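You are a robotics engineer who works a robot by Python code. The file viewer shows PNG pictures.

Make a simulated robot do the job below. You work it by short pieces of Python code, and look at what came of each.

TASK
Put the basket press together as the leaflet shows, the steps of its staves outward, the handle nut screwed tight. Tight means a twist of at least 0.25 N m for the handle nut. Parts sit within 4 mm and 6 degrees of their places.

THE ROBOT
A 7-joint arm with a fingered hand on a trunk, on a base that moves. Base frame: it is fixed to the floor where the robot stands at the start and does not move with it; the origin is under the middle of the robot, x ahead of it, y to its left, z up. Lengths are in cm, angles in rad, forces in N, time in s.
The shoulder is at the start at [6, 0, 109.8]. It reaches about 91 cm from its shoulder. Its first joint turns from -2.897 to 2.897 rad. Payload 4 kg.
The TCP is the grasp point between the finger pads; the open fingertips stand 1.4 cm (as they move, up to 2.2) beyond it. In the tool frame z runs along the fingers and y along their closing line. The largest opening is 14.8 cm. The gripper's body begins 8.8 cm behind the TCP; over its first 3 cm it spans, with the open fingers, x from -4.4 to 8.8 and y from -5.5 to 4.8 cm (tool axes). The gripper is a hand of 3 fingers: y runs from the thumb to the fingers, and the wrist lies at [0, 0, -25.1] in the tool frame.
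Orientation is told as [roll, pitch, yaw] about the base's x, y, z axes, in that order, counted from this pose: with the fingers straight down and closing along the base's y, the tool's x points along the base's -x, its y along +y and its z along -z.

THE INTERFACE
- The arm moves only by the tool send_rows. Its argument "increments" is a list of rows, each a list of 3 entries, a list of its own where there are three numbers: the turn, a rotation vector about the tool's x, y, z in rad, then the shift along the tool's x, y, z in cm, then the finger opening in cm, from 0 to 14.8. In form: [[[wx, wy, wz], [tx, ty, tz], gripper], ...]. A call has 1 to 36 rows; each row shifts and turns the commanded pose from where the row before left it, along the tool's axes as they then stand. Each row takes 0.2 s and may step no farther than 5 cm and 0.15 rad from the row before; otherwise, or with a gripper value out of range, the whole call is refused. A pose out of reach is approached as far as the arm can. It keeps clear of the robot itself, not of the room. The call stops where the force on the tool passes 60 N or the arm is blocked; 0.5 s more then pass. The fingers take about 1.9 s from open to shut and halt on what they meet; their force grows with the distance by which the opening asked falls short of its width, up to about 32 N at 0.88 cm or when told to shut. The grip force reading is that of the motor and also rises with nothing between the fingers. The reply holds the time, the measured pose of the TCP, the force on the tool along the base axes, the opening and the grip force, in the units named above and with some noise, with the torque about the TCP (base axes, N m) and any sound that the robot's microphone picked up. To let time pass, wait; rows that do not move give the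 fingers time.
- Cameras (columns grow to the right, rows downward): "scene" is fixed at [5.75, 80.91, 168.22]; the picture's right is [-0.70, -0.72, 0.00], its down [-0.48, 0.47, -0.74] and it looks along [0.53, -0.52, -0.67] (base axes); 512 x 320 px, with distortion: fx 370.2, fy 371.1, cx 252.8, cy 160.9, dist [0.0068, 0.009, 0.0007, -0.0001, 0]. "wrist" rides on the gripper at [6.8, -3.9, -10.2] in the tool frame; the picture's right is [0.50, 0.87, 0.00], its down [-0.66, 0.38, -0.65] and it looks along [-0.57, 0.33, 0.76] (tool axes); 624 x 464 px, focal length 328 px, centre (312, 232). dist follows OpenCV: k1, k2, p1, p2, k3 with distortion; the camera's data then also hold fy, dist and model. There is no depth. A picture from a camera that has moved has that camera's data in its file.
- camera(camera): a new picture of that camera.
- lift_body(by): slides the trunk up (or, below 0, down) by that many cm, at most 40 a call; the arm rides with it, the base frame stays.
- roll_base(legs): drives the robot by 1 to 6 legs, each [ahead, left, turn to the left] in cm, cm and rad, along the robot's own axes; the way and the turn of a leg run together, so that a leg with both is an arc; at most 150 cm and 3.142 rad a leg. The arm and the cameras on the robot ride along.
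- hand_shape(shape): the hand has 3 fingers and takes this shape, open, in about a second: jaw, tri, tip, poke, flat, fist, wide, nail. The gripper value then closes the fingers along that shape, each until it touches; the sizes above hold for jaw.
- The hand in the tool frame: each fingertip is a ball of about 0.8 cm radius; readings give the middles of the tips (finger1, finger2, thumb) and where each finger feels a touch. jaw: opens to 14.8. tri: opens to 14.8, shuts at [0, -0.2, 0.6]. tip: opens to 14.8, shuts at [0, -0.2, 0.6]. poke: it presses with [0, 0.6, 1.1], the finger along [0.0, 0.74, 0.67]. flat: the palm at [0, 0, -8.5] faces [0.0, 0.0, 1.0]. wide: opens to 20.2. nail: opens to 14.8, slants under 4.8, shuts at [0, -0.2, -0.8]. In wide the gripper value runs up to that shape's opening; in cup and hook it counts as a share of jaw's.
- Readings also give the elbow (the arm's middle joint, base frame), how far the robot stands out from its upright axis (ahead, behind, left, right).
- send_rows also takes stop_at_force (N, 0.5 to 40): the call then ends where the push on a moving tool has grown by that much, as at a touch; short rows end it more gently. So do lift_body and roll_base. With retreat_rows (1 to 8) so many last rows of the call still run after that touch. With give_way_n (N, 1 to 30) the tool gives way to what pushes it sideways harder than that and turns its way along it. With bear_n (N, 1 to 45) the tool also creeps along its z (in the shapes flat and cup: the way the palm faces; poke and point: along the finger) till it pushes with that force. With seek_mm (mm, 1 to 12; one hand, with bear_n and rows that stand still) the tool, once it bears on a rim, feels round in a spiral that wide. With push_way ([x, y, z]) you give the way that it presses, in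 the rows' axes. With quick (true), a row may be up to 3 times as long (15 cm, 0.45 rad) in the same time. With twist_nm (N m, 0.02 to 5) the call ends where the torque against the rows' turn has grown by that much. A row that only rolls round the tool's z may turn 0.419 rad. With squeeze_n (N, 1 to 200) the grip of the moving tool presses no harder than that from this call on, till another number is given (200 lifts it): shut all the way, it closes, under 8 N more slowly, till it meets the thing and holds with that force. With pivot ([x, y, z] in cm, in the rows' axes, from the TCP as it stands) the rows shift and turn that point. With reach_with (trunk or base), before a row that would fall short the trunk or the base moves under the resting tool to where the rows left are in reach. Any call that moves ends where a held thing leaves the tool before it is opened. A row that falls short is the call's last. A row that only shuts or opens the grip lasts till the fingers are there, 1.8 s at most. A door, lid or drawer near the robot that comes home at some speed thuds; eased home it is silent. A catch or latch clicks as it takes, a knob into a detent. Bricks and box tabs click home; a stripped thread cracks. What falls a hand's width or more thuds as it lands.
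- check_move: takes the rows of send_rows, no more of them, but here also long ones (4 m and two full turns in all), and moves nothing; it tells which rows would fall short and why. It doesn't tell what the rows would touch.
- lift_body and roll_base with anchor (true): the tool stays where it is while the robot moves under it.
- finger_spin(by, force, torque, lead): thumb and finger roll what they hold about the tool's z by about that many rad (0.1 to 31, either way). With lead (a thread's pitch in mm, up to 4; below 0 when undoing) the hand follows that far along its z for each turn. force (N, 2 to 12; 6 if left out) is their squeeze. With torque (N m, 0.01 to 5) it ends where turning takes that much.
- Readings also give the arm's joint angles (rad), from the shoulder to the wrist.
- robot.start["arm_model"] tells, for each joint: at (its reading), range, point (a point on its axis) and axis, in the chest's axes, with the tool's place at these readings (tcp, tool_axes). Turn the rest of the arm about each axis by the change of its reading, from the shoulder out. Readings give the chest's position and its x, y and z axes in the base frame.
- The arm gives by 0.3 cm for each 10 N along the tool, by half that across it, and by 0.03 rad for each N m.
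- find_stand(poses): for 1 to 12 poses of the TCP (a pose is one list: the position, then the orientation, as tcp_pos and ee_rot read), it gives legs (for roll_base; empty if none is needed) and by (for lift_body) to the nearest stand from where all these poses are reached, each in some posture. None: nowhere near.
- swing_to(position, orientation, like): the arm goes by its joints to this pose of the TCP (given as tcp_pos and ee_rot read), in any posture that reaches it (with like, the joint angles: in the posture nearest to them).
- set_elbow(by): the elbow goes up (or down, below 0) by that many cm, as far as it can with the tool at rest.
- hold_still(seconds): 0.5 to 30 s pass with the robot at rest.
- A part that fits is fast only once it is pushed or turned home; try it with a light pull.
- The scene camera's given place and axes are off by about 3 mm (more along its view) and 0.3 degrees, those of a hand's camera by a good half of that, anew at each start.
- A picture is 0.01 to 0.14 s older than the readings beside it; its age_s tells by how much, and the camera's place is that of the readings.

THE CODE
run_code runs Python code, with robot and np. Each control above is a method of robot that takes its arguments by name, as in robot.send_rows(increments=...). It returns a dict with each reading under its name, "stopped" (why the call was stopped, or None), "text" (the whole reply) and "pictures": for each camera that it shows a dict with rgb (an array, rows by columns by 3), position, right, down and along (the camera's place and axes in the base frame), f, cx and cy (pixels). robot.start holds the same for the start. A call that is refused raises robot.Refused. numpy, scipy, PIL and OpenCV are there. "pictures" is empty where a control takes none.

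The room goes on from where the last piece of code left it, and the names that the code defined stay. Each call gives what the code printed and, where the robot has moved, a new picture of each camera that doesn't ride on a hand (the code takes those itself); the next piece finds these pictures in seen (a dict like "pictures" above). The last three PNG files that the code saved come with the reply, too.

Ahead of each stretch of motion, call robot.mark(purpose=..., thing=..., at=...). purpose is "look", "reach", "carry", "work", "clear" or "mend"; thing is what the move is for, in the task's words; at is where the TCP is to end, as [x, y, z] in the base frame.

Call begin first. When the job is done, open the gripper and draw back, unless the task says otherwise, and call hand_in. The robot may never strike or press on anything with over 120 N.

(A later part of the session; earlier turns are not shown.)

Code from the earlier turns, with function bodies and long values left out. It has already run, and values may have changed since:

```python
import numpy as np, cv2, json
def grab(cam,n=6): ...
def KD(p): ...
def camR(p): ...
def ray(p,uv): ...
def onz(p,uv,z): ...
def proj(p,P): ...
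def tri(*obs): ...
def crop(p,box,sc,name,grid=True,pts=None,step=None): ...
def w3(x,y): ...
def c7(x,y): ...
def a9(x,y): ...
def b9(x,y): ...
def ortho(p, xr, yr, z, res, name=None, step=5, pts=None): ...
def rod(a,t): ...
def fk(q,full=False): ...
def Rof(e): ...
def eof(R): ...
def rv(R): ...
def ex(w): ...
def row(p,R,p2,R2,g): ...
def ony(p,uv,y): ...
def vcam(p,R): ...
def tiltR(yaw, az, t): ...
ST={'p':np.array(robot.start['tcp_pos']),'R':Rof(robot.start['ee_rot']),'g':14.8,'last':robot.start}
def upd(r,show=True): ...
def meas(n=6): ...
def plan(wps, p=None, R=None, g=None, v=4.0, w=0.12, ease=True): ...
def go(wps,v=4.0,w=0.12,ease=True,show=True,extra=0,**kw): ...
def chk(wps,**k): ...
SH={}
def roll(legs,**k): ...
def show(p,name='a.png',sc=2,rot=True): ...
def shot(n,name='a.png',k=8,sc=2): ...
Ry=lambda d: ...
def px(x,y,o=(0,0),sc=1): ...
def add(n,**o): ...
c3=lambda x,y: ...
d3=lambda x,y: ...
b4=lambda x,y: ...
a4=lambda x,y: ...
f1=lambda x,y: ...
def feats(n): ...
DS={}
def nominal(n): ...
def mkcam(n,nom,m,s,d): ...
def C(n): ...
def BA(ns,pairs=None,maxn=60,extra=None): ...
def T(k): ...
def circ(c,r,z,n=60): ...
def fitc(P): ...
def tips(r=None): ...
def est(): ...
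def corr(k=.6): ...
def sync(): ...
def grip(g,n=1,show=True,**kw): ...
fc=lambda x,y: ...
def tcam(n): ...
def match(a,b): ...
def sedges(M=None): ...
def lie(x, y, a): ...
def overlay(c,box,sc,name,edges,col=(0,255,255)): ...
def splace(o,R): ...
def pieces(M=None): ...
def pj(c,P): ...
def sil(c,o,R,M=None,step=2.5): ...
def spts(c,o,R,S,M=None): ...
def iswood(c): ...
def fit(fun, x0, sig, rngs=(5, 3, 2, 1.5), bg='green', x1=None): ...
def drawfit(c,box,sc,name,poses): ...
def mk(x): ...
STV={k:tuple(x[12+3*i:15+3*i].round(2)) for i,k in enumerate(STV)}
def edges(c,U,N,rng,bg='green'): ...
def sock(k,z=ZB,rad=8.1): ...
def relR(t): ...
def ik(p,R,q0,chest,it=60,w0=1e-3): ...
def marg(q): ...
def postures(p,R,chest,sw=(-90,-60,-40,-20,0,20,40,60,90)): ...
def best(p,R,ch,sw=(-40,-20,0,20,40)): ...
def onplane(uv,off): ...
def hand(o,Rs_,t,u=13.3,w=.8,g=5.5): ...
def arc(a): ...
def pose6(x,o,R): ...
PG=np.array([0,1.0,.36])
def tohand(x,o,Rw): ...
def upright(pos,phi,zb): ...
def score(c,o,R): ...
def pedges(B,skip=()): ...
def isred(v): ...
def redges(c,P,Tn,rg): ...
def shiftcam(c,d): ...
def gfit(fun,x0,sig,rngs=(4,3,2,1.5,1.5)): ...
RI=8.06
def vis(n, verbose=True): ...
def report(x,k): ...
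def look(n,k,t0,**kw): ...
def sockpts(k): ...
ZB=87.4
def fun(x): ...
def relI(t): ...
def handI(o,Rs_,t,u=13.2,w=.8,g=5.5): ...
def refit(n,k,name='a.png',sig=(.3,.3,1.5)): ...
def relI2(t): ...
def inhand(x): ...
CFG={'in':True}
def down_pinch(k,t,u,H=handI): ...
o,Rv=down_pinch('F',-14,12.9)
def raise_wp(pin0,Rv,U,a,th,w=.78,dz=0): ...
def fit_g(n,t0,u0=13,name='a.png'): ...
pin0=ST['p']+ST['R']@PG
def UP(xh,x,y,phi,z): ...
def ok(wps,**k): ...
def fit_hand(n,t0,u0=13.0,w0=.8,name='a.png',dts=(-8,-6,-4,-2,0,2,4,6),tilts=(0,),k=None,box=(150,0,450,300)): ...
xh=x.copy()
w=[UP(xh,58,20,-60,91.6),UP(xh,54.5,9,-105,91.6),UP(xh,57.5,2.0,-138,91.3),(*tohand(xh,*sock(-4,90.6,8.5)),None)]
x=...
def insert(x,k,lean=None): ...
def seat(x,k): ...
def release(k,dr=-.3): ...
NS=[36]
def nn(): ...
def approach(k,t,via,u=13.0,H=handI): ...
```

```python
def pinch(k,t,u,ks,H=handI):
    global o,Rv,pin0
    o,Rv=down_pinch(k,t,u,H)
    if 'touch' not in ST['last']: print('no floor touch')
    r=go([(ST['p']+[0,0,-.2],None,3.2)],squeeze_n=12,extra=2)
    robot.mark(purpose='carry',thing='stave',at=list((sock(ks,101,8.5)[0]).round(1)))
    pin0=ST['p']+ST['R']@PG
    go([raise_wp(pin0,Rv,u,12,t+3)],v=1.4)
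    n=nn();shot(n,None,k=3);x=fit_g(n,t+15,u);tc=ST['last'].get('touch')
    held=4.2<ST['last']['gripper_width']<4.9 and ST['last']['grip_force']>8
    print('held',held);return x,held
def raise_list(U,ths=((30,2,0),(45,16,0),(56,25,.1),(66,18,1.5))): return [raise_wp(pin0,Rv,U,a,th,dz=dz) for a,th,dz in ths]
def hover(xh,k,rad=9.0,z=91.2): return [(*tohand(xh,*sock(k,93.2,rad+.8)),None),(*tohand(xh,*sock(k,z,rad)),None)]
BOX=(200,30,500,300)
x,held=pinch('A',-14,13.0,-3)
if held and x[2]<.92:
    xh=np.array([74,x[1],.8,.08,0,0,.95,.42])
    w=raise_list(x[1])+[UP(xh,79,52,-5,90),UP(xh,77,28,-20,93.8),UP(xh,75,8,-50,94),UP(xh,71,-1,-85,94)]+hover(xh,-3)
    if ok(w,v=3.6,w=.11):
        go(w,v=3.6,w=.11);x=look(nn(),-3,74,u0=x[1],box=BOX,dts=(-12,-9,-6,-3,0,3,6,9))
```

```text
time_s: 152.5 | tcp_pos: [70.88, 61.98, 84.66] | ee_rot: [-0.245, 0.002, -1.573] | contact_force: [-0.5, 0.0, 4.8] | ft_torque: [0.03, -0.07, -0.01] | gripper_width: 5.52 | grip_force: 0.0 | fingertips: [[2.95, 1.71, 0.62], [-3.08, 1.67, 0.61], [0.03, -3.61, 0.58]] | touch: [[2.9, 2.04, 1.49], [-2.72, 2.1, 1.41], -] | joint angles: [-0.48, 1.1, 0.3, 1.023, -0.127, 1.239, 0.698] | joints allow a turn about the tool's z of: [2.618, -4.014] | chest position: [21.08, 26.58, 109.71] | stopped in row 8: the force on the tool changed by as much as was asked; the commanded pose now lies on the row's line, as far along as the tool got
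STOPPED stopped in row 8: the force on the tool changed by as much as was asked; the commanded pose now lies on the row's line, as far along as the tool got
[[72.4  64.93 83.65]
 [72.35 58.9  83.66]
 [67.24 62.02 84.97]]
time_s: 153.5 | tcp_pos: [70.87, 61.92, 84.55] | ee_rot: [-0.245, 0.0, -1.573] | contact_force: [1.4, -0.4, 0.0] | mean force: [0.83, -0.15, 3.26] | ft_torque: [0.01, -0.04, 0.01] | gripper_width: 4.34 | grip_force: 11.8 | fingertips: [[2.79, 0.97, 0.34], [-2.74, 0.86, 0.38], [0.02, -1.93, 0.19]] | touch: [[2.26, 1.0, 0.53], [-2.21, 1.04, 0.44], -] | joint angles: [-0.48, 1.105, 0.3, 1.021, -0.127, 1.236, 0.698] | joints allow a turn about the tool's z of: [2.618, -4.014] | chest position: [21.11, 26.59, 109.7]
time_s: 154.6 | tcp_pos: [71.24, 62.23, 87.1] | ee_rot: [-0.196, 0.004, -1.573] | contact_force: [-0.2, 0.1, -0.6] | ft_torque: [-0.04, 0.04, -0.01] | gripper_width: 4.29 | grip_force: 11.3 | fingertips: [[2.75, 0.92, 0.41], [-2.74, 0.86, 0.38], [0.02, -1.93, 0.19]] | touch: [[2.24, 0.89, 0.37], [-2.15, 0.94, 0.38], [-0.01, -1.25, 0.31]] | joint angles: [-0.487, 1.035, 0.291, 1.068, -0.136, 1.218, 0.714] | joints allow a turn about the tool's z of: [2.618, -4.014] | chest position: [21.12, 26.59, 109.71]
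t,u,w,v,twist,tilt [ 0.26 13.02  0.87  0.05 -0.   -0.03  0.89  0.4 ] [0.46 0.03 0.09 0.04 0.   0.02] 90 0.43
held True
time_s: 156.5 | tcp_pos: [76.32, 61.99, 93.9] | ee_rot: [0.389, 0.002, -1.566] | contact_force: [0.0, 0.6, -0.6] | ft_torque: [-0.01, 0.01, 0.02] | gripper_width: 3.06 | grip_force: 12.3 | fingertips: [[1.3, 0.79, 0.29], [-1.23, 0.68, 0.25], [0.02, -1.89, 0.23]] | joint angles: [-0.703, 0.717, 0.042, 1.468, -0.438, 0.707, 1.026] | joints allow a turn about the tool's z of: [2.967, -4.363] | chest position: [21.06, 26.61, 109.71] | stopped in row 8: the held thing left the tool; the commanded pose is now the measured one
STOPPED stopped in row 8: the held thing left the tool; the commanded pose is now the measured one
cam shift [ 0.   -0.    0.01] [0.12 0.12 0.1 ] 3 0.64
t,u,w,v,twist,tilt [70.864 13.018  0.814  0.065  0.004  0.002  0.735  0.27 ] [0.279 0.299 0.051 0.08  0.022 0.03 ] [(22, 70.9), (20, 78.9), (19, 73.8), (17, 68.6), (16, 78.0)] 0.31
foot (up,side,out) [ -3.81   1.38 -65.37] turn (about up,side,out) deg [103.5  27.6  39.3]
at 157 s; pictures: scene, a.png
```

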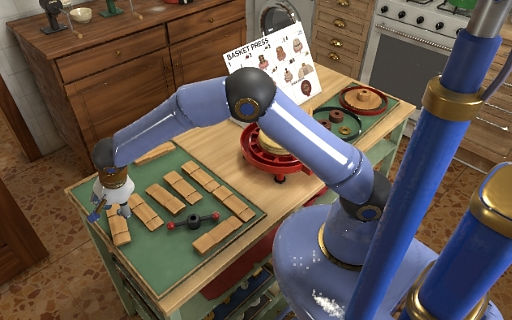

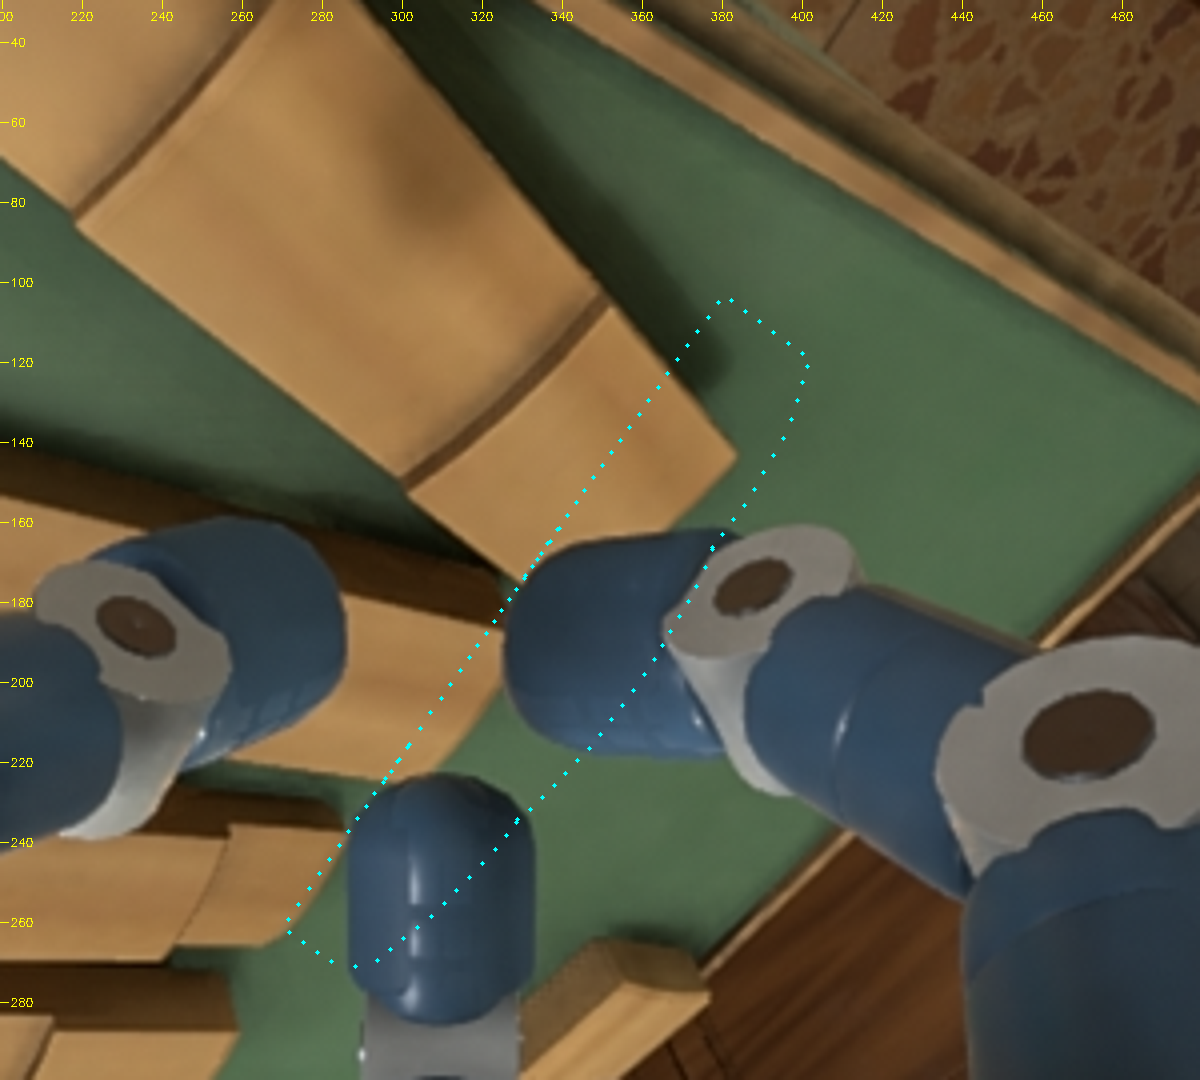

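```python
sync();SH['S2']=grab('scene',6)
n='W%d'%NS[0];print(n);DS.pop(n,None)
ortho(C(n),(66,92),(48,70),84.2,36,'a.png',step=2);crop(SH['S2'],(80,140,280,300),6,'b.png')
def q0(p,R,ch):
    L=[(s,q) for s,f,q in postures(p,R,ch,(0,)) if f==0]
    if not L: return '-'
    q=L[0][1];m=marg(q);m[6]=9;return '%.2f(m%.1f,q6 %.1f)'%(q[6],m.min(),q[5])
for yb in (12,26,36,48,56):
    ch=np.array([21.1,yb,109.8]);print(yb)
    print('  ',' '.join('%s:%s'%(k,q0(*hand(*lie(*STV[k]),34 if k!='C' else 27,u=11.2),ch)) for k in 'ABCDEGH'))
    print('  ',' '.join('%d:%s'%(k,q0(*hand(*sock(k,91),68,u=11.2),ch)) for k in range(-3,5)))
```

```text
W39
12
   A:-1.67(m0.9,q6 0.8) B:-1.52(m1.1,q6 0.6) C:- D:-1.11(m0.7,q6 0.4) E:-0.81(m0.5,q6 0.3) G:-0.26(m0.1,q6 0.5) H:0.51(m0.3,q6 0.5)
   -3:-2.06(m0.7,q6 1.1) -2:-2.42(m0.6,q6 1.4) -1:-2.79(m0.3,q6 1.7) 0:3.08(m0.2,q6 1.8) 1:2.68(m0.4,q6 1.6) 2:2.32(m0.7,q6 1.3) 3:1.94(m0.5,q6 1.0) 4:1.30(m-0.6,q6 0.7)
26
   A:-1.33(m0.9,q6 0.5) B:-1.10(m0.7,q6 0.4) C:- D:-0.52(m0.4,q6 0.3) E:-0.22(m0.1,q6 0.3) G:0.03(m-0.2,q6 0.6) H:0.34(m0.1,q6 0.6)
   -3:-2.20(m0.7,q6 1.3) -2:-2.56(m0.3,q6 1.7) -1:- 0:2.84(m0.1,q6 1.9) 1:2.45(m0.5,q6 1.6) 2:2.09(m0.8,q6 1.2) 3:1.62(m0.4,q6 0.8) 4:0.62(m-0.6,q6 0.5)
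36
   A:-0.98(m0.6,q6 0.3) B:-0.67(m0.5,q6 0.3) C:0.14(m0.2,q6 1.8) D:-0.16(m0.0,q6 0.3) E:0.08(m-0.1,q6 0.3) G:-0.02(m-0.2,q6 0.7) H:0.33(m0.2,q6 0.7)
   -3:-2.24(m0.5,q6 1.5) -2:- -1:- 0:- 1:2.28(m0.4,q6 1.6) 2:1.90(m0.9,q6 1.1) 3:1.35(m0.5,q6 0.8) 4:0.09(m-0.6,q6 0.5)
48
   A:-0.46(m0.4,q6 0.3) B:-0.19(m0.1,q6 0.3) C:-0.04(m0.3,q6 1.7) D:0.20(m0.1,q6 0.3) E:0.49(m0.4,q6 0.3) G:0.04(m-0.1,q6 0.6) H:0.37(m0.3,q6 0.8)
   -3:- -2:- -1:- 0:- 1:2.03(m0.2,q6 1.8) 2:1.66(m0.9,q6 1.1) 3:1.00(m0.6,q6 0.7) 4:-0.33(m0.5,q6 0.5)
56
   A:-0.17(m0.1,q6 0.3) B:0.04(m-0.2,q6 0.3) C:-0.16(m0.3,q6 1.7) D:0.50(m0.4,q6 0.3) E:0.83(m0.5,q6 0.3) G:0.28(m0.1,q6 0.5) H:0.38(m0.5,q6 0.9)
   -3:- -2:- -1:- 0:- 1:- 2:1.50(m0.9,q6 1.1) 3:0.79(m0.8,q6 0.7) 4:-0.48(m0.8,q6 0.6)
at 157 s; pictures: a.png, b.png
```

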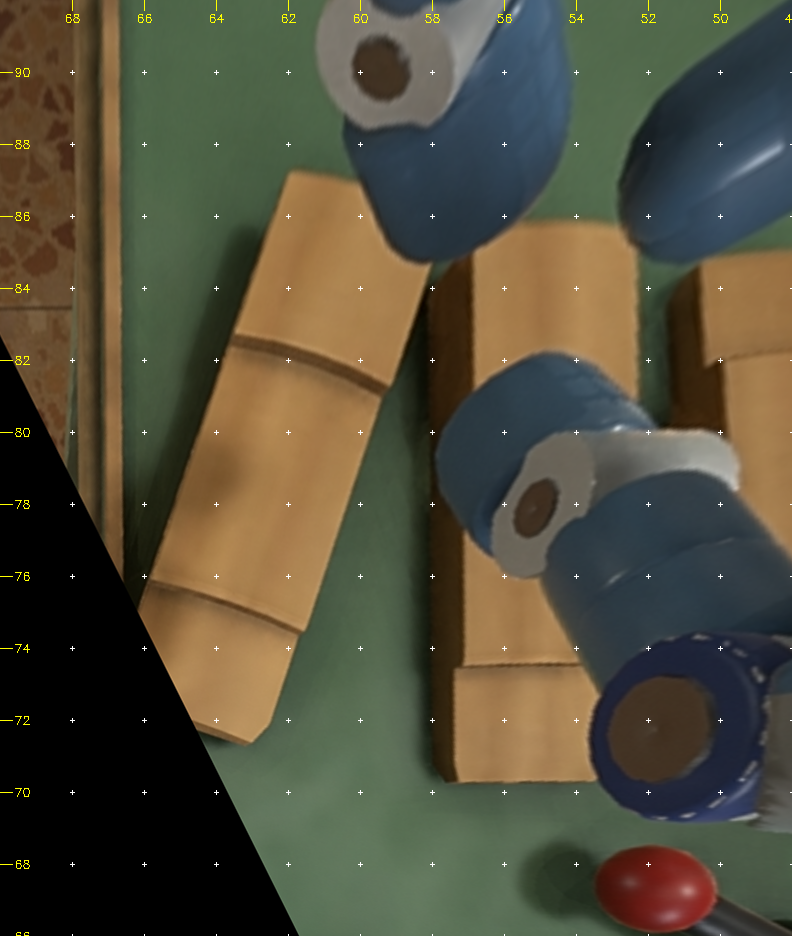

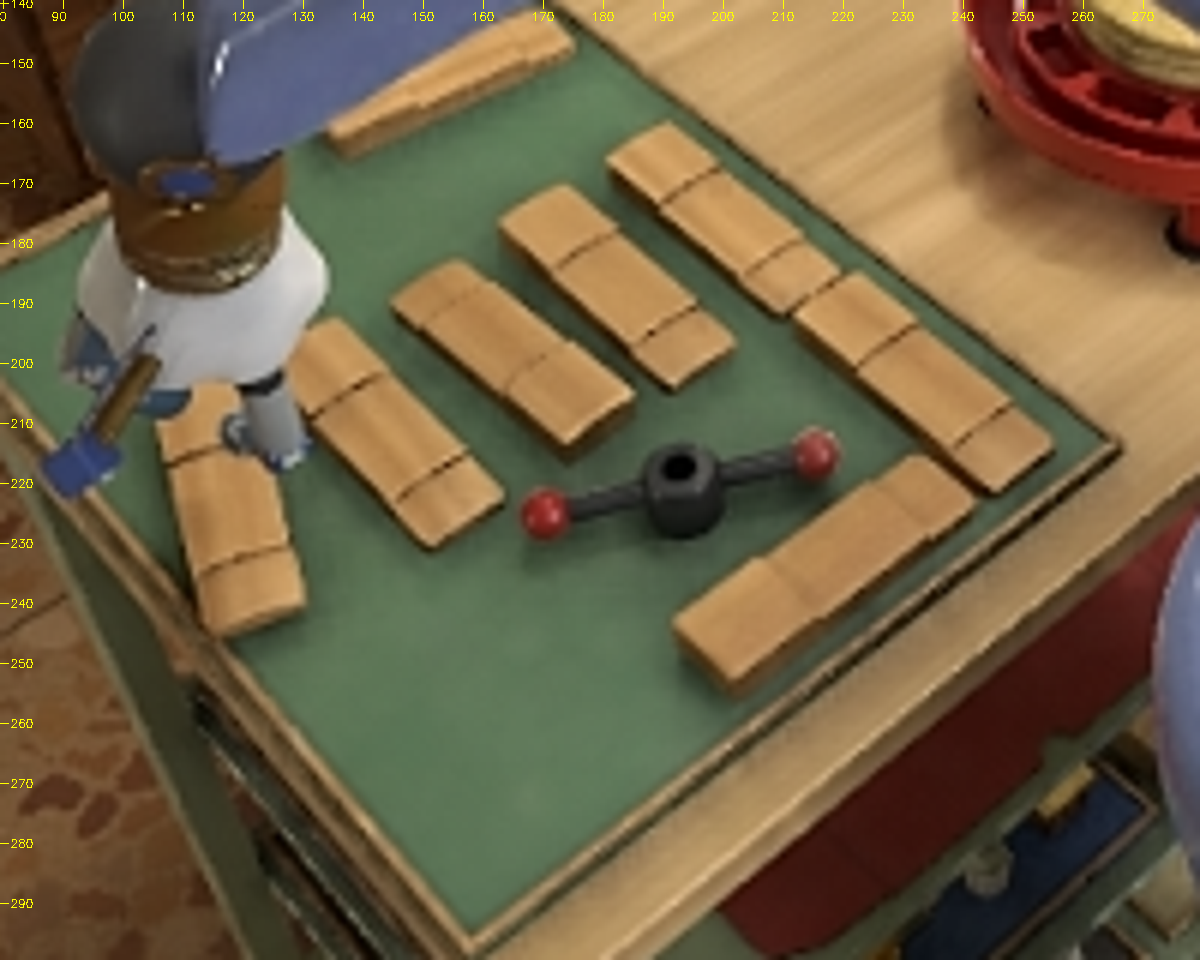

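```python
STV['A']=(86.2,60.0,162)
STV['A']=tuple(fit(lambda x:[(C('W39'),*lie(*x),None)],STV['A'],(1,1,4),rngs=(12,8,5,3,2))[0]);refit('W39','A',None)
o,Rv=lie(*STV['A'])
print(fit(lambda x:[(C('W39'),*pose6(x,o,Rv),None)],np.zeros(6),[.3,.3,.05,.08,.05,.03],rngs=(5,3,2,1.5))[0].round(3))
CFG['in']=False
pa,Rp=hand(o,Rv,34,u=11.2,w=3.6,g=6.2)
p=ST['p'].copy()
w=[(p+[-.5,0,-.5],tiltR(-35,0,22),5),(p+[-1,.5,-2],tiltR(20,-10,27),6),(pa,Rp,6.2)]
print(np.degrees(eof(Rp)),np.degrees(eof(ST['R'])));chk(w,w=.14) if False else print(ok(w,w=.14),len(plan(w,w=.14)[0]))
```

```text
A [ 86.31  60.05 162.16] -> [ 86.31  60.03 162.06] [0.02 0.02 0.13] 130 0.27
[-0.222  0.095 -0.006  0.06   0.052 -0.021]
[-34.           0.          72.06192393] [ 22.24493986   0.12759509 -89.75161024]
True 22
at 157 s; pictures: scene
```

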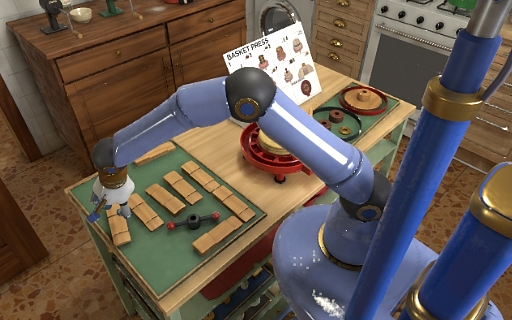

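```python
robot.mark(purpose='mend',thing='stave',at=list(hand(o,Rv,34,u=11.2)[0].round(1)))
go(w,w=.14);corr();n=nn();shot(n,None,k=4);print(n)
x6=fit(lambda x:[(C(m),*pose6(x,o,Rv),None) for m in (n,'W39')],np.zeros(6),[.3,.3,.1,.08,.05,.03],rngs=(8,5,3,2,1.5))[0];print(x6.round(3))
o6,R6=pose6(x6,o,Rv);print((o6+np.array([[11.2,2.17,0],[11.2,-2.17,0],[15,1.9,0],[15,-1.9,0],[0.3,2,0],[0.3,-2,0]])@R6.T).round(2))
drawfit(C(n),(0,0,624,464),2,'a.png',[(o6,R6)])
```

```text
time_s: 161.3 | tcp_pos: [77.07, 63.16, 88.18] | ee_rot: [-0.588, 0.007, 1.256] | contact_force: [-0.1, 0.4, -0.1] | ft_torque: [0.0, 0.01, 0.0] | gripper_width: 5.88 | grip_force: 0.0 | fingertips: [[3.21, 1.92, 0.65], [-3.27, 1.92, 0.58], [0.05, -3.74, 0.53]] | joint angles: [-0.628, 0.923, 0.349, 1.408, -1.122, 0.922, -1.262] | joints allow a turn about the tool's z of: [5.585, -1.745] | chest position: [21.11, 26.61, 109.71]
W40
[-0.143  0.155 -0.117  0.063  0.044 -0.01 ]
[[74.87 61.67 83.46]
 [76.25 65.78 83.66]
 [71.35 63.12 83.7 ]
 [72.56 66.72 83.88]
 [85.24 58.39 82.8 ]
 [86.52 62.18 82.98]]
at 161 s; pictures: scene, a.png
```

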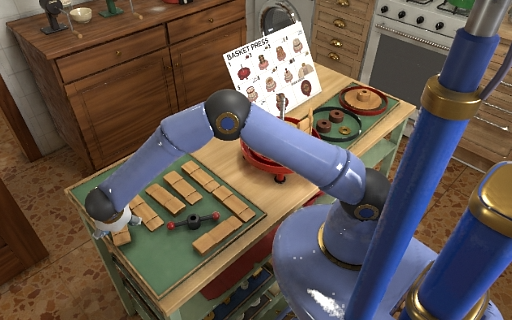

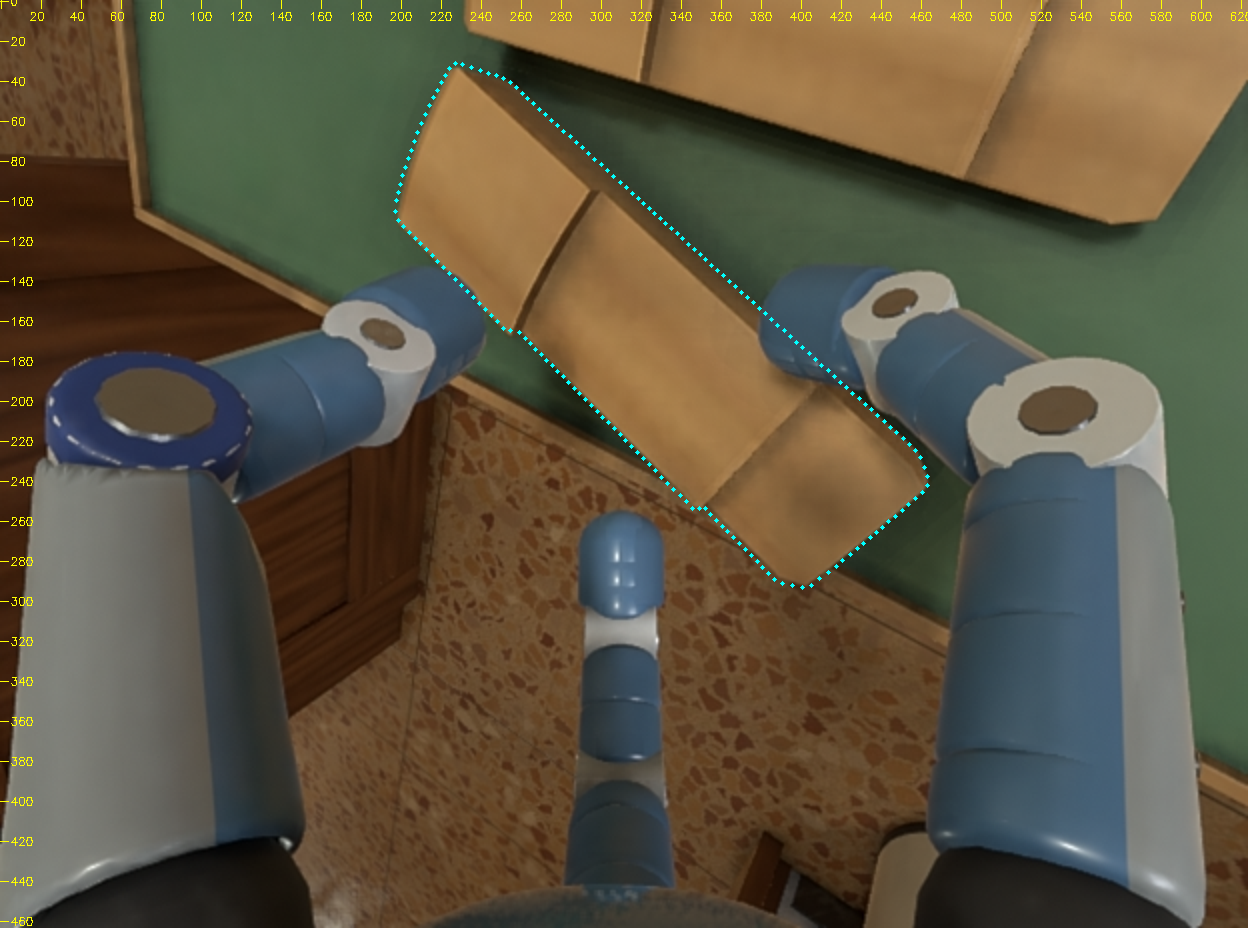

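```python
def down2(o,Rv,t,u):
    pa,Rp=hand(o,Rv,t,u=u,w=2.4,g=6.0);pb,_=hand(o,Rv,t,u=u,w=1.5,g=5.8);pc,_=hand(o,Rv,t,u=u,w=.35)
    if np.linalg.norm(pa-ST['p'])>1.8: go([(pa,Rp,6.0)],v=2,show=False,ease=False);w=[]
    else: w=[(pa,Rp,6.0)]
    r=go(w+[(pb,Rp,5.8),(pc,Rp,5.5)],v=.45,stop_at_force=4);sync();print('tips in stave frame',((tips()-o)@Rv).round(2).tolist())
    return ((tips()-o)@Rv)[:2,2].mean()
def pinch2(o,Rv,t,u,ks,Rflat=None):
    global pin0
    Rflat=Rv if Rflat is None else Rflat
    hgt=down2(o,Rv,t,u)
    if hgt>1.15: print('too high');return None,False
    r=go([(ST['p']+[0,0,-.2],None,3.5)],squeeze_n=12,extra=2)
    robot.mark(purpose='carry',thing='stave',at=list((sock(ks,100,9)[0]).round(1)))
    pin0=ST['p']+ST['R']@PG
    go([raise_wp(pin0,Rflat,u,14,t)],v=1.4)
    n=nn();shot(n,None,k=3);x=fit_g(n,t+14,u)
    held=4.1<ST['last']['gripper_width']<5.1 and ST['last']['grip_force']>8
    print('held',held);return x,held
x,held=pinch2(o6,R6,32,11.1,-3,Rv)
```

```text
time_s: 163.4 | tcp_pos: [76.82, 63.12, 85.4] | ee_rot: [-0.493, -0.051, 1.246] | contact_force: [0.3, -0.7, 2.3] | ft_torque: [0.08, -0.01, 0.0] | gripper_width: 5.48 | grip_force: 0.0 | fingertips: [[3.11, 1.81, 0.62], [-3.06, 1.69, 0.57], [0.06, -3.51, 0.56]] | touch: [-, [-3.02, 2.09, 1.23], -] | joint angles: [-0.553, 0.963, 0.403, 1.415, -1.11, 0.841, -1.262] | joints allow a turn about the tool's z of: [5.585, -1.745] | chest position: [21.09, 26.58, 109.75]
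tips in stave frame [[11.14, 3.19, 0.43], [11.07, -2.98, 0.57], [6.65, 0.15, 3.3]]
time_s: 164.6 | tcp_pos: [76.84, 63.12, 85.13] | ee_rot: [-0.493, -0.049, 1.246] | contact_force: [0.5, -0.2, 0.1] | mean force: [-0.46, -0.16, 1.17] | ft_torque: [0.0, 0.0, 0.0] | gripper_width: 4.03 | grip_force: 11.8 | fingertips: [[2.63, 0.88, 0.48], [-2.73, 1.08, 0.42], [0.08, -1.68, 0.16]] | touch: [[2.08, 0.94, 0.5], [-2.32, 0.95, 0.57], [-0.1, -1.73, 1.0]] | joint angles: [-0.557, 0.969, 0.4, 1.414, -1.112, 0.841, -1.26] | joints allow a turn about the tool's z of: [5.585, -1.745] | chest position: [21.11, 26.6, 109.74]
time_s: 165.6 | tcp_pos: [76.94, 63.06, 86.09] | ee_rot: [-0.515, -0.026, 1.255] | contact_force: [0.6, -0.1, -1.2] | ft_torque: [0.0, 0.02, -0.02] | gripper_width: 3.97 | grip_force: 12.2 | fingertips: [[2.63, 0.88, 0.48], [-2.73, 1.08, 0.42], [0.08, -1.68, 0.16]] | touch: [[2.14, 0.88, 0.5], [-2.27, 0.94, 0.52], -] | joint angles: [-0.567, 0.956, 0.394, 1.407, -1.108, 0.871, -1.278] | joints allow a turn about the tool's z of: [5.585, -1.745] | chest position: [21.11, 26.59, 109.75] | stopped in row 3: the held thing left the tool; the commanded pose is now the measured one
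STOPPED stopped in row 3: the held thing left the tool; the commanded pose is now the measured one
t,u,w,v,twist,tilt [38.65 11.04  0.61  0.   -0.02 -0.01  0.98  0.45] [0.31 0.01 0.05 0.02 0.01 0.01] 247 0.19
held False
at 166 s; pictures: scene, a.png
```

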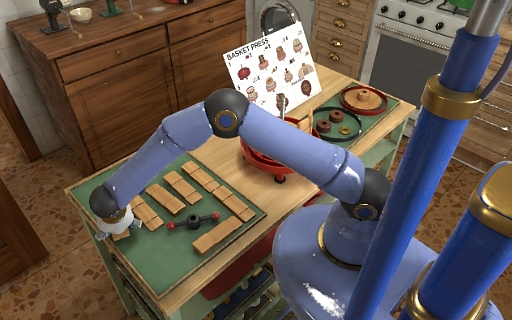

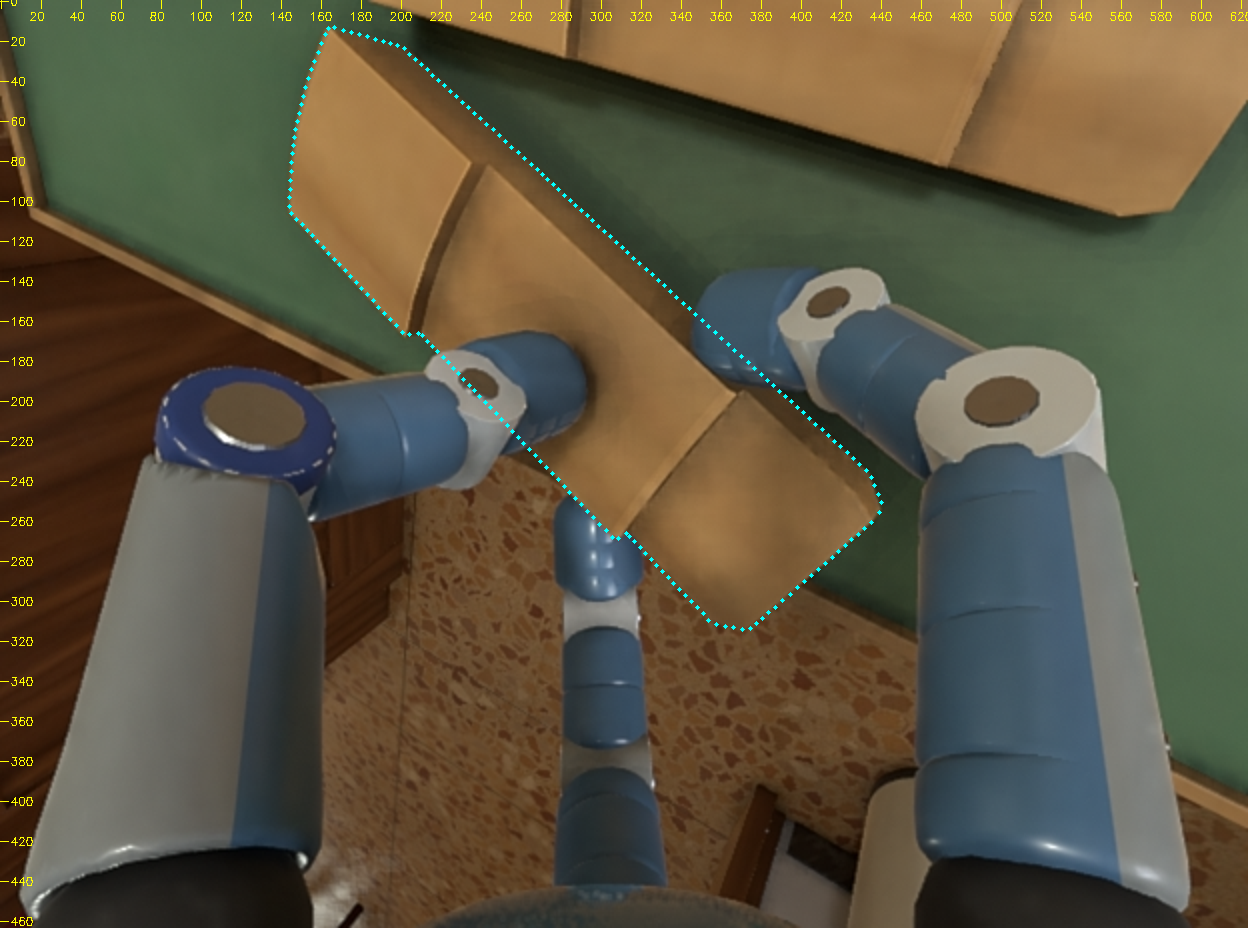

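```python
sync()
def leaned(k,z,rad,th):
    o_,R_=sock(k,z,rad);return o_,R_@ex([0,np.radians(th),0])
def hover(xh,k,rad=8.9,z=91.0,th=-3): return [(*tohand(xh,*leaned(k,93.2,rad+.8,th/2)),None),(*tohand(xh,*leaned(k,z,rad,th)),None)]
BOX=(150,0,450,330)
xh=np.array([70,x[1],x[2],0,0,0,x[6],x[7]])
w=[raise_wp(pin0,Rv,11,a,th,w=.6,dz=dz) for a,th,dz in ((22,32,0),(38,33,0),(48,28,1.5))]+[UP(xh,79,50,-22,89.5),UP(xh,75,28,-40,93.8),UP(xh,74,7,-62,94),UP(xh,70.5,-1,-88,94)]+hover(xh,-3)
if ok(w,v=3.6,w=.11):
    go(w,v=3.6,w=.11);x=look(nn(),-3,70,u0=x[1],w0=x[2],box=BOX,dts=(-12,-9,-6,-3,0,3,6,9))
```

```text
time_s: 172.7 | tcp_pos: [63.84, -2.94, 101.83] | ee_rot: [0.402, -0.005, -0.338] | contact_force: [0.1, -0.1, -0.4] | ft_torque: [0.03, 0.02, -0.03] | gripper_width: 3.94 | grip_force: 11.7 | fingertips: [[2.61, 0.86, 0.49], [-2.84, 0.87, 0.5], [0.08, -1.68, 0.16]] | touch: [[2.1, 0.77, 0.54], [-2.31, 0.86, 0.46], -] | joint angles: [1.265, 0.623, 0.611, 1.499, 0.031, 1.265, -1.969] | joints allow a turn about the tool's z of: [5.411, -1.745] | chest position: [21.19, 26.4, 109.73]
cam shift [ 0.04  0.   -0.  ] [0.05 0.05 0.08] 31 0.29
t,u,w,v,twist,tilt [58.413 11.001  0.58  -0.187 -0.011 -0.007  0.865  0.495] [0.468 0.022 0.065 0.04  0.014 0.008] [(73, 58.4), (63, 60.7), (63, 63.2), (60, 67.7), (56, 68.6)] 0.46
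foot (up,side,out) [ 3.35 -0.02  3.18] turn (about up,side,out) deg [-0.1  8.6  0.9]
at 173 s; pictures: scene, a.png
```

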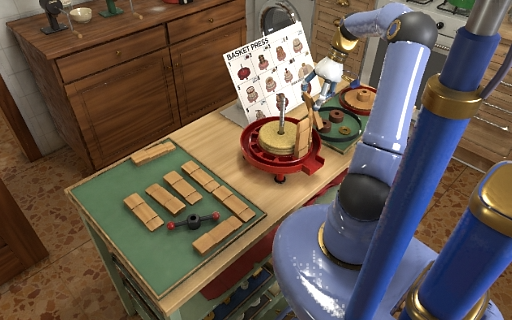

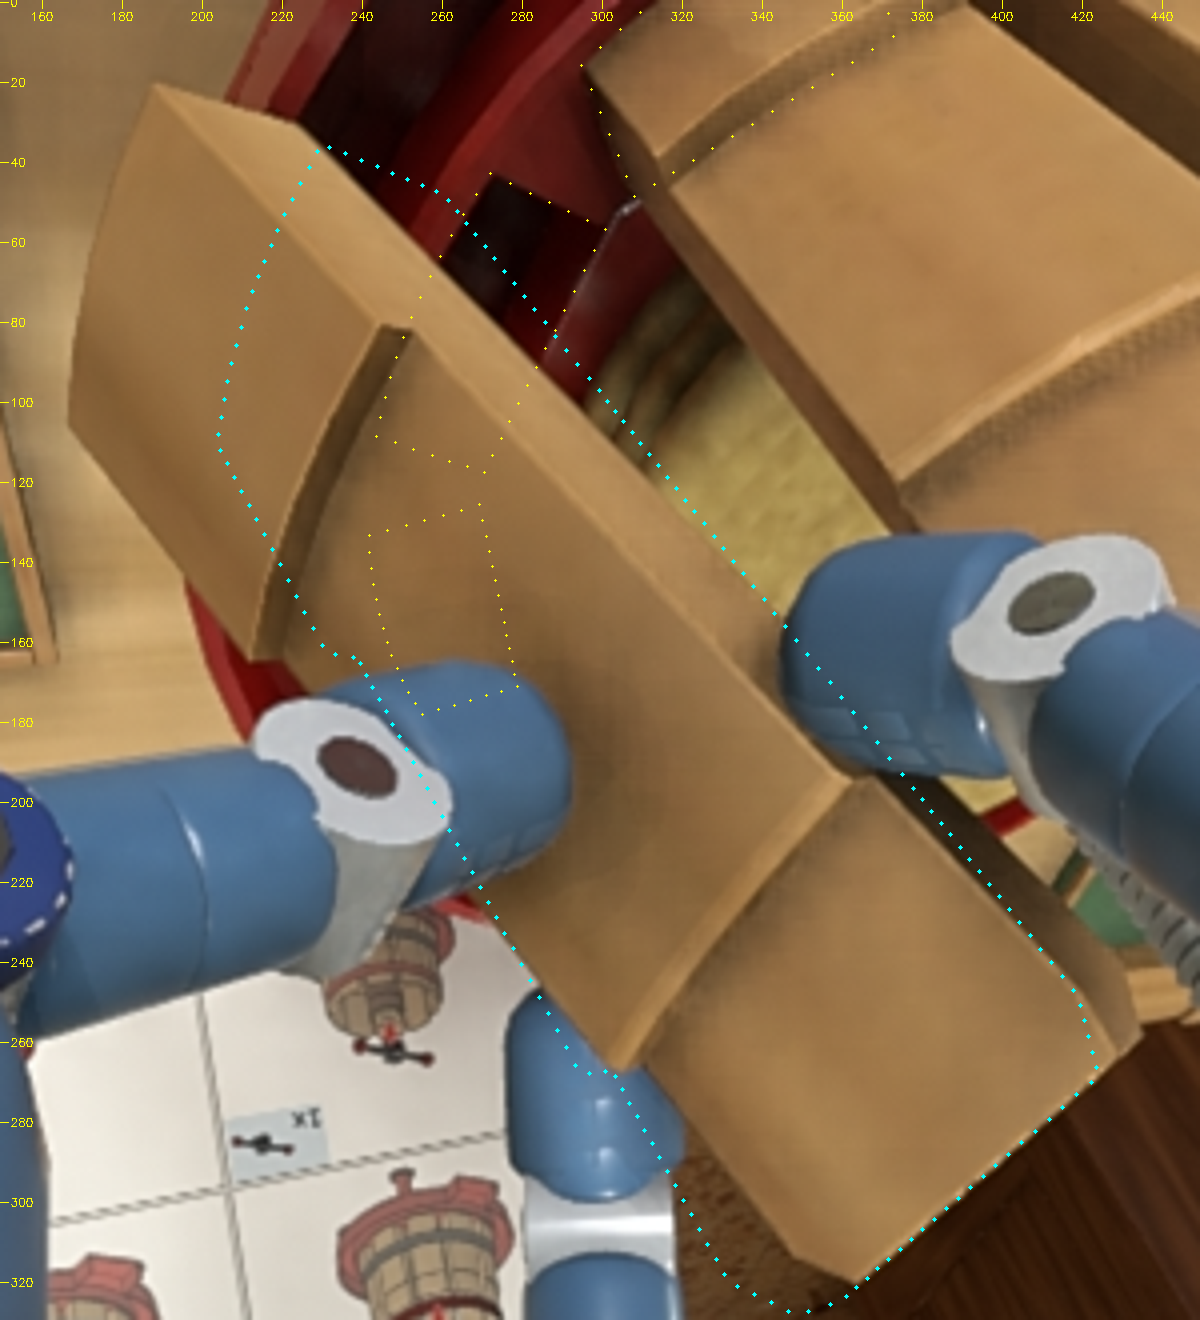

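```python
n='W%d'%NS[0]
x=fit_hand(n,47,u0=11.0,w0=.6,k=-3,box=BOX,dts=(-6,-3,0,3));a,b=report(x,-3)
def aim(x,k,th=-3.5,kk=.75):
    a,b=report(x,k);d=(th-b[1])/kk;x2=x.copy();x2[0]+=(1-kk)*d;return x2
x2=aim(x,-3,kk=.82);print(x2[0])
w=[(*tohand(x2,*leaned(-3,91.0,9.2,-3.5)),None),(*tohand(x2,*leaned(-3,90.2,8.45,-3.5)),None)]
print(ok(w,v=2,w=.09))
```

```text
t,u,w,v,twist,tilt [45.274 10.998  0.718 -0.074 -0.003 -0.011  0.865  0.495] [0.263 0.01  0.046 0.023 0.009 0.007] [(296, 45.3), (296, 45.3), (296, 45.3), (189, 39.7)] 0.37
foot (up,side,out) [3.83 0.12 5.51] turn (about up,side,out) deg [-0.7 21.7  0.8]
foot (up,side,out) [3.83 0.12 5.51] turn (about up,side,out) deg [-0.7 21.7  0.8]
39.74007967153804
True
at 173 s; pictures: scene, a.png
```

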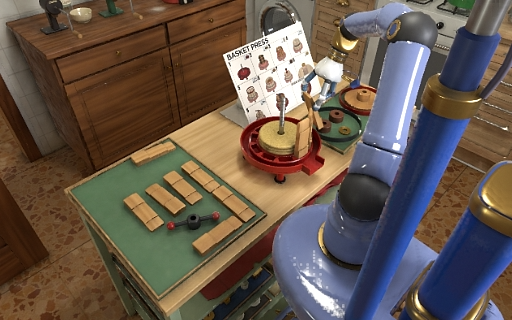

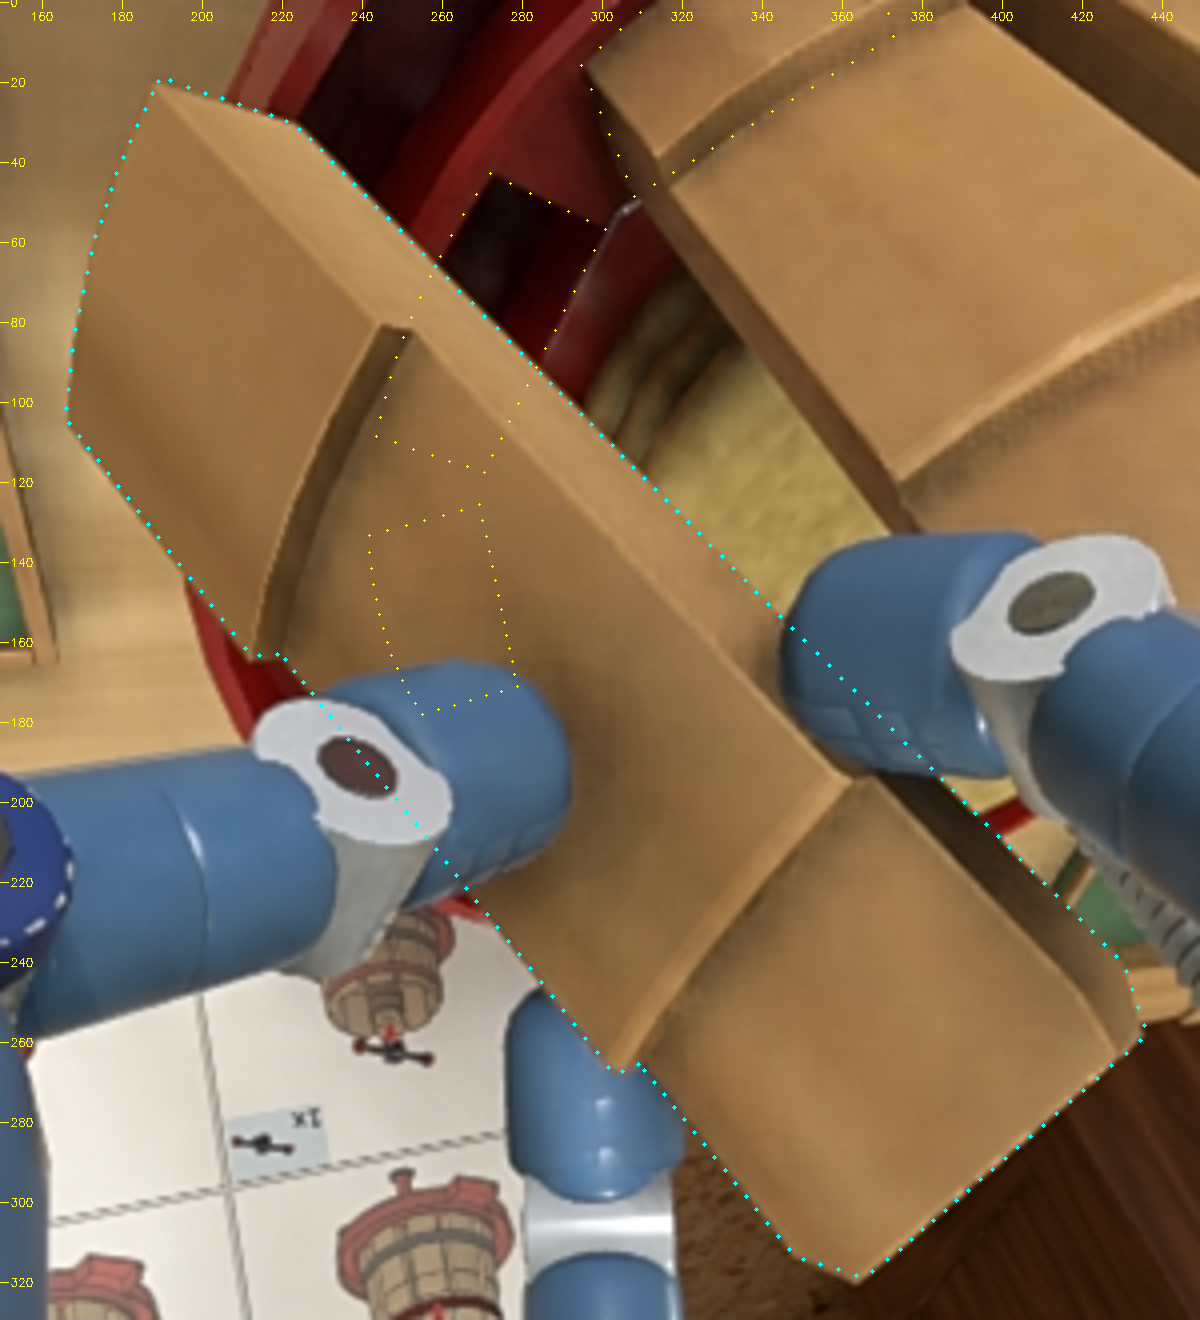

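```python
x2[0]=42
w=[(*tohand(x2,*leaned(-3,90.5,8.6,-3.5)),None)]
go(w,v=2,w=.1);x=look(nn(),-3,42,u0=x[1],w0=x[2],box=(120,0,450,330),dts=(-3,0,3))
```

```text
time_s: 174.3 | tcp_pos: [64.22, -2.92, 101.24] | ee_rot: [0.902, 0.017, -0.316] | contact_force: [0.2, 0.0, -1.2] | ft_torque: [-0.02, 0.02, -0.01] | gripper_width: 3.94 | grip_force: 11.7 | fingertips: [[2.61, 0.86, 0.49], [-2.84, 0.87, 0.5], [0.08, -1.68, 0.16]] | touch: [[2.07, 0.81, 0.5], [-2.3, 0.85, 0.47], -] | joint angles: [1.365, 0.941, 0.677, 1.251, 0.239, 1.56, -2.096] | joints allow a turn about the tool's z of: [5.585, -1.745] | chest position: [21.2, 26.38, 109.73]
cam shift [ 0.03 -0.04 -0.04] [0.06 0.04 0.07] 80 0.32
t,u,w,v,twist,tilt [42.448 11.032  0.663 -0.063 -0.011 -0.009  0.865  0.495] [0.258 0.01  0.044 0.023 0.008 0.007] [(265, 42.4), (265, 42.5), (263, 42.5)] 0.41
foot (up,side,out) [3.17 0.04 0.59] turn (about up,side,out) deg [ 0.8 -4.1 -0.1]
at 174 s; pictures: scene, a.png
```

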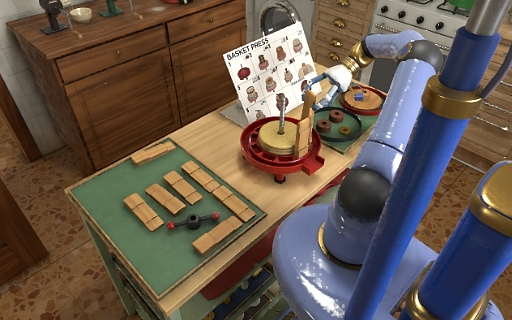

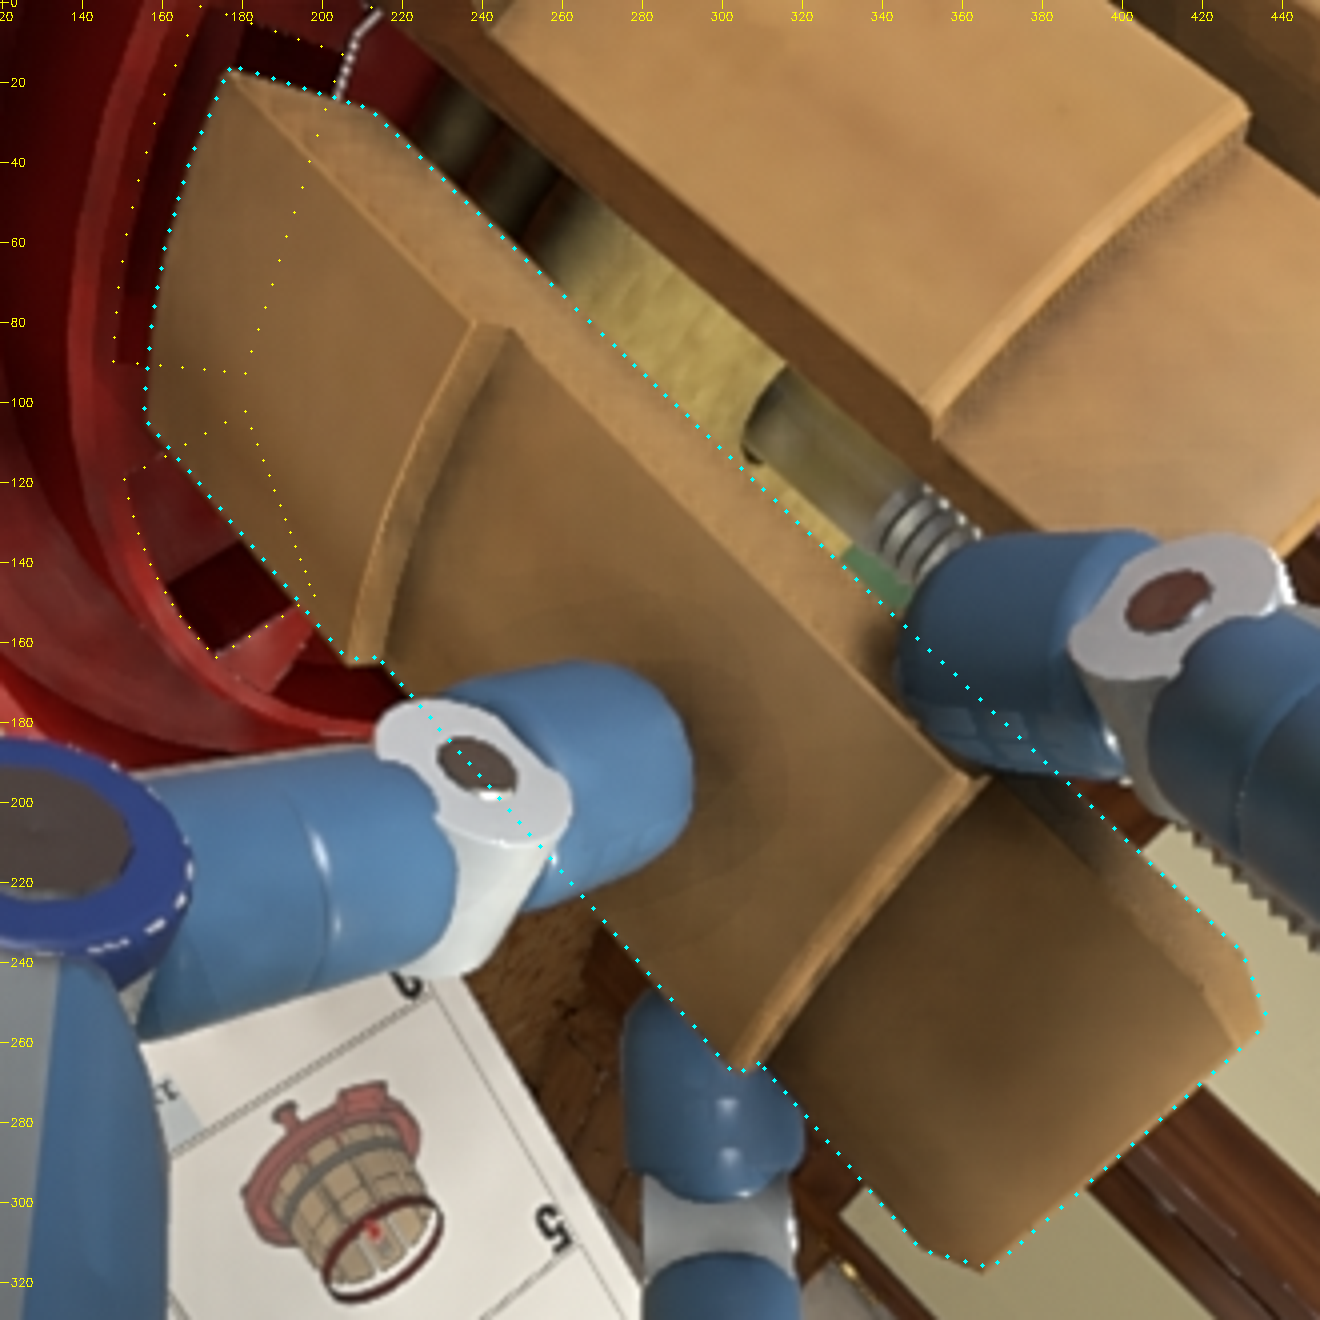

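```python
def release(k,dr=.3,up=1.5,back=3.5):
    n=sock(k)[1][:,2];p=ST['p'].copy();z=ST['R'][:,2]
    robot.mark(purpose='clear',thing='stave',at=list((p-back*z).round(1)))
    go([(p+dr*n,None,5.7)],extra=1,show=False)
    go([(p+dr*n+[0,0,up]-back*z,None,None)],v=2,ease=False,show=False)
r=insert(x,-3);a=seat(x,-3)
if a[0]<.6:
    release(-3,up=2.5);shot(nn(),'a.png',k=3)
```

```text
foot (up,side,out) [3.17 0.04 0.59] turn (about up,side,out) deg [ 0.8 -4.1 -0.1]
time_s: 176.8 | tcp_pos: [64.42, -2.46, 98.09] | ee_rot: [0.9, 0.007, -0.334] | contact_force: [0.1, 0.3, 2.1] | ft_torque: [0.01, 0.0, 0.01] | gripper_width: 3.96 | grip_force: 12.2 | fingertips: [[2.65, 0.86, 0.52], [-2.84, 0.87, 0.5], [0.08, -1.68, 0.16]] | touch: [[2.09, 0.93, 0.54], [-2.32, 0.8, 0.62], -] | joint angles: [1.37, 0.965, 0.667, 1.312, 0.236, 1.473, -2.128] | joints allow a turn about the tool's z of: [5.585, -1.745] | chest position: [21.17, 26.4, 109.73] | stopped in row 9: the force on the tool changed by as much as was asked; the commanded pose now lies on the row's line, as far along as the tool got
STOPPED stopped in row 9: the force on the tool changed by as much as was asked; the commanded pose now lies on the row's line, as far along as the tool got
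foot by readings [ 0.14 -0.07  0.11]
at 179 s; pictures: scene, a.png
```

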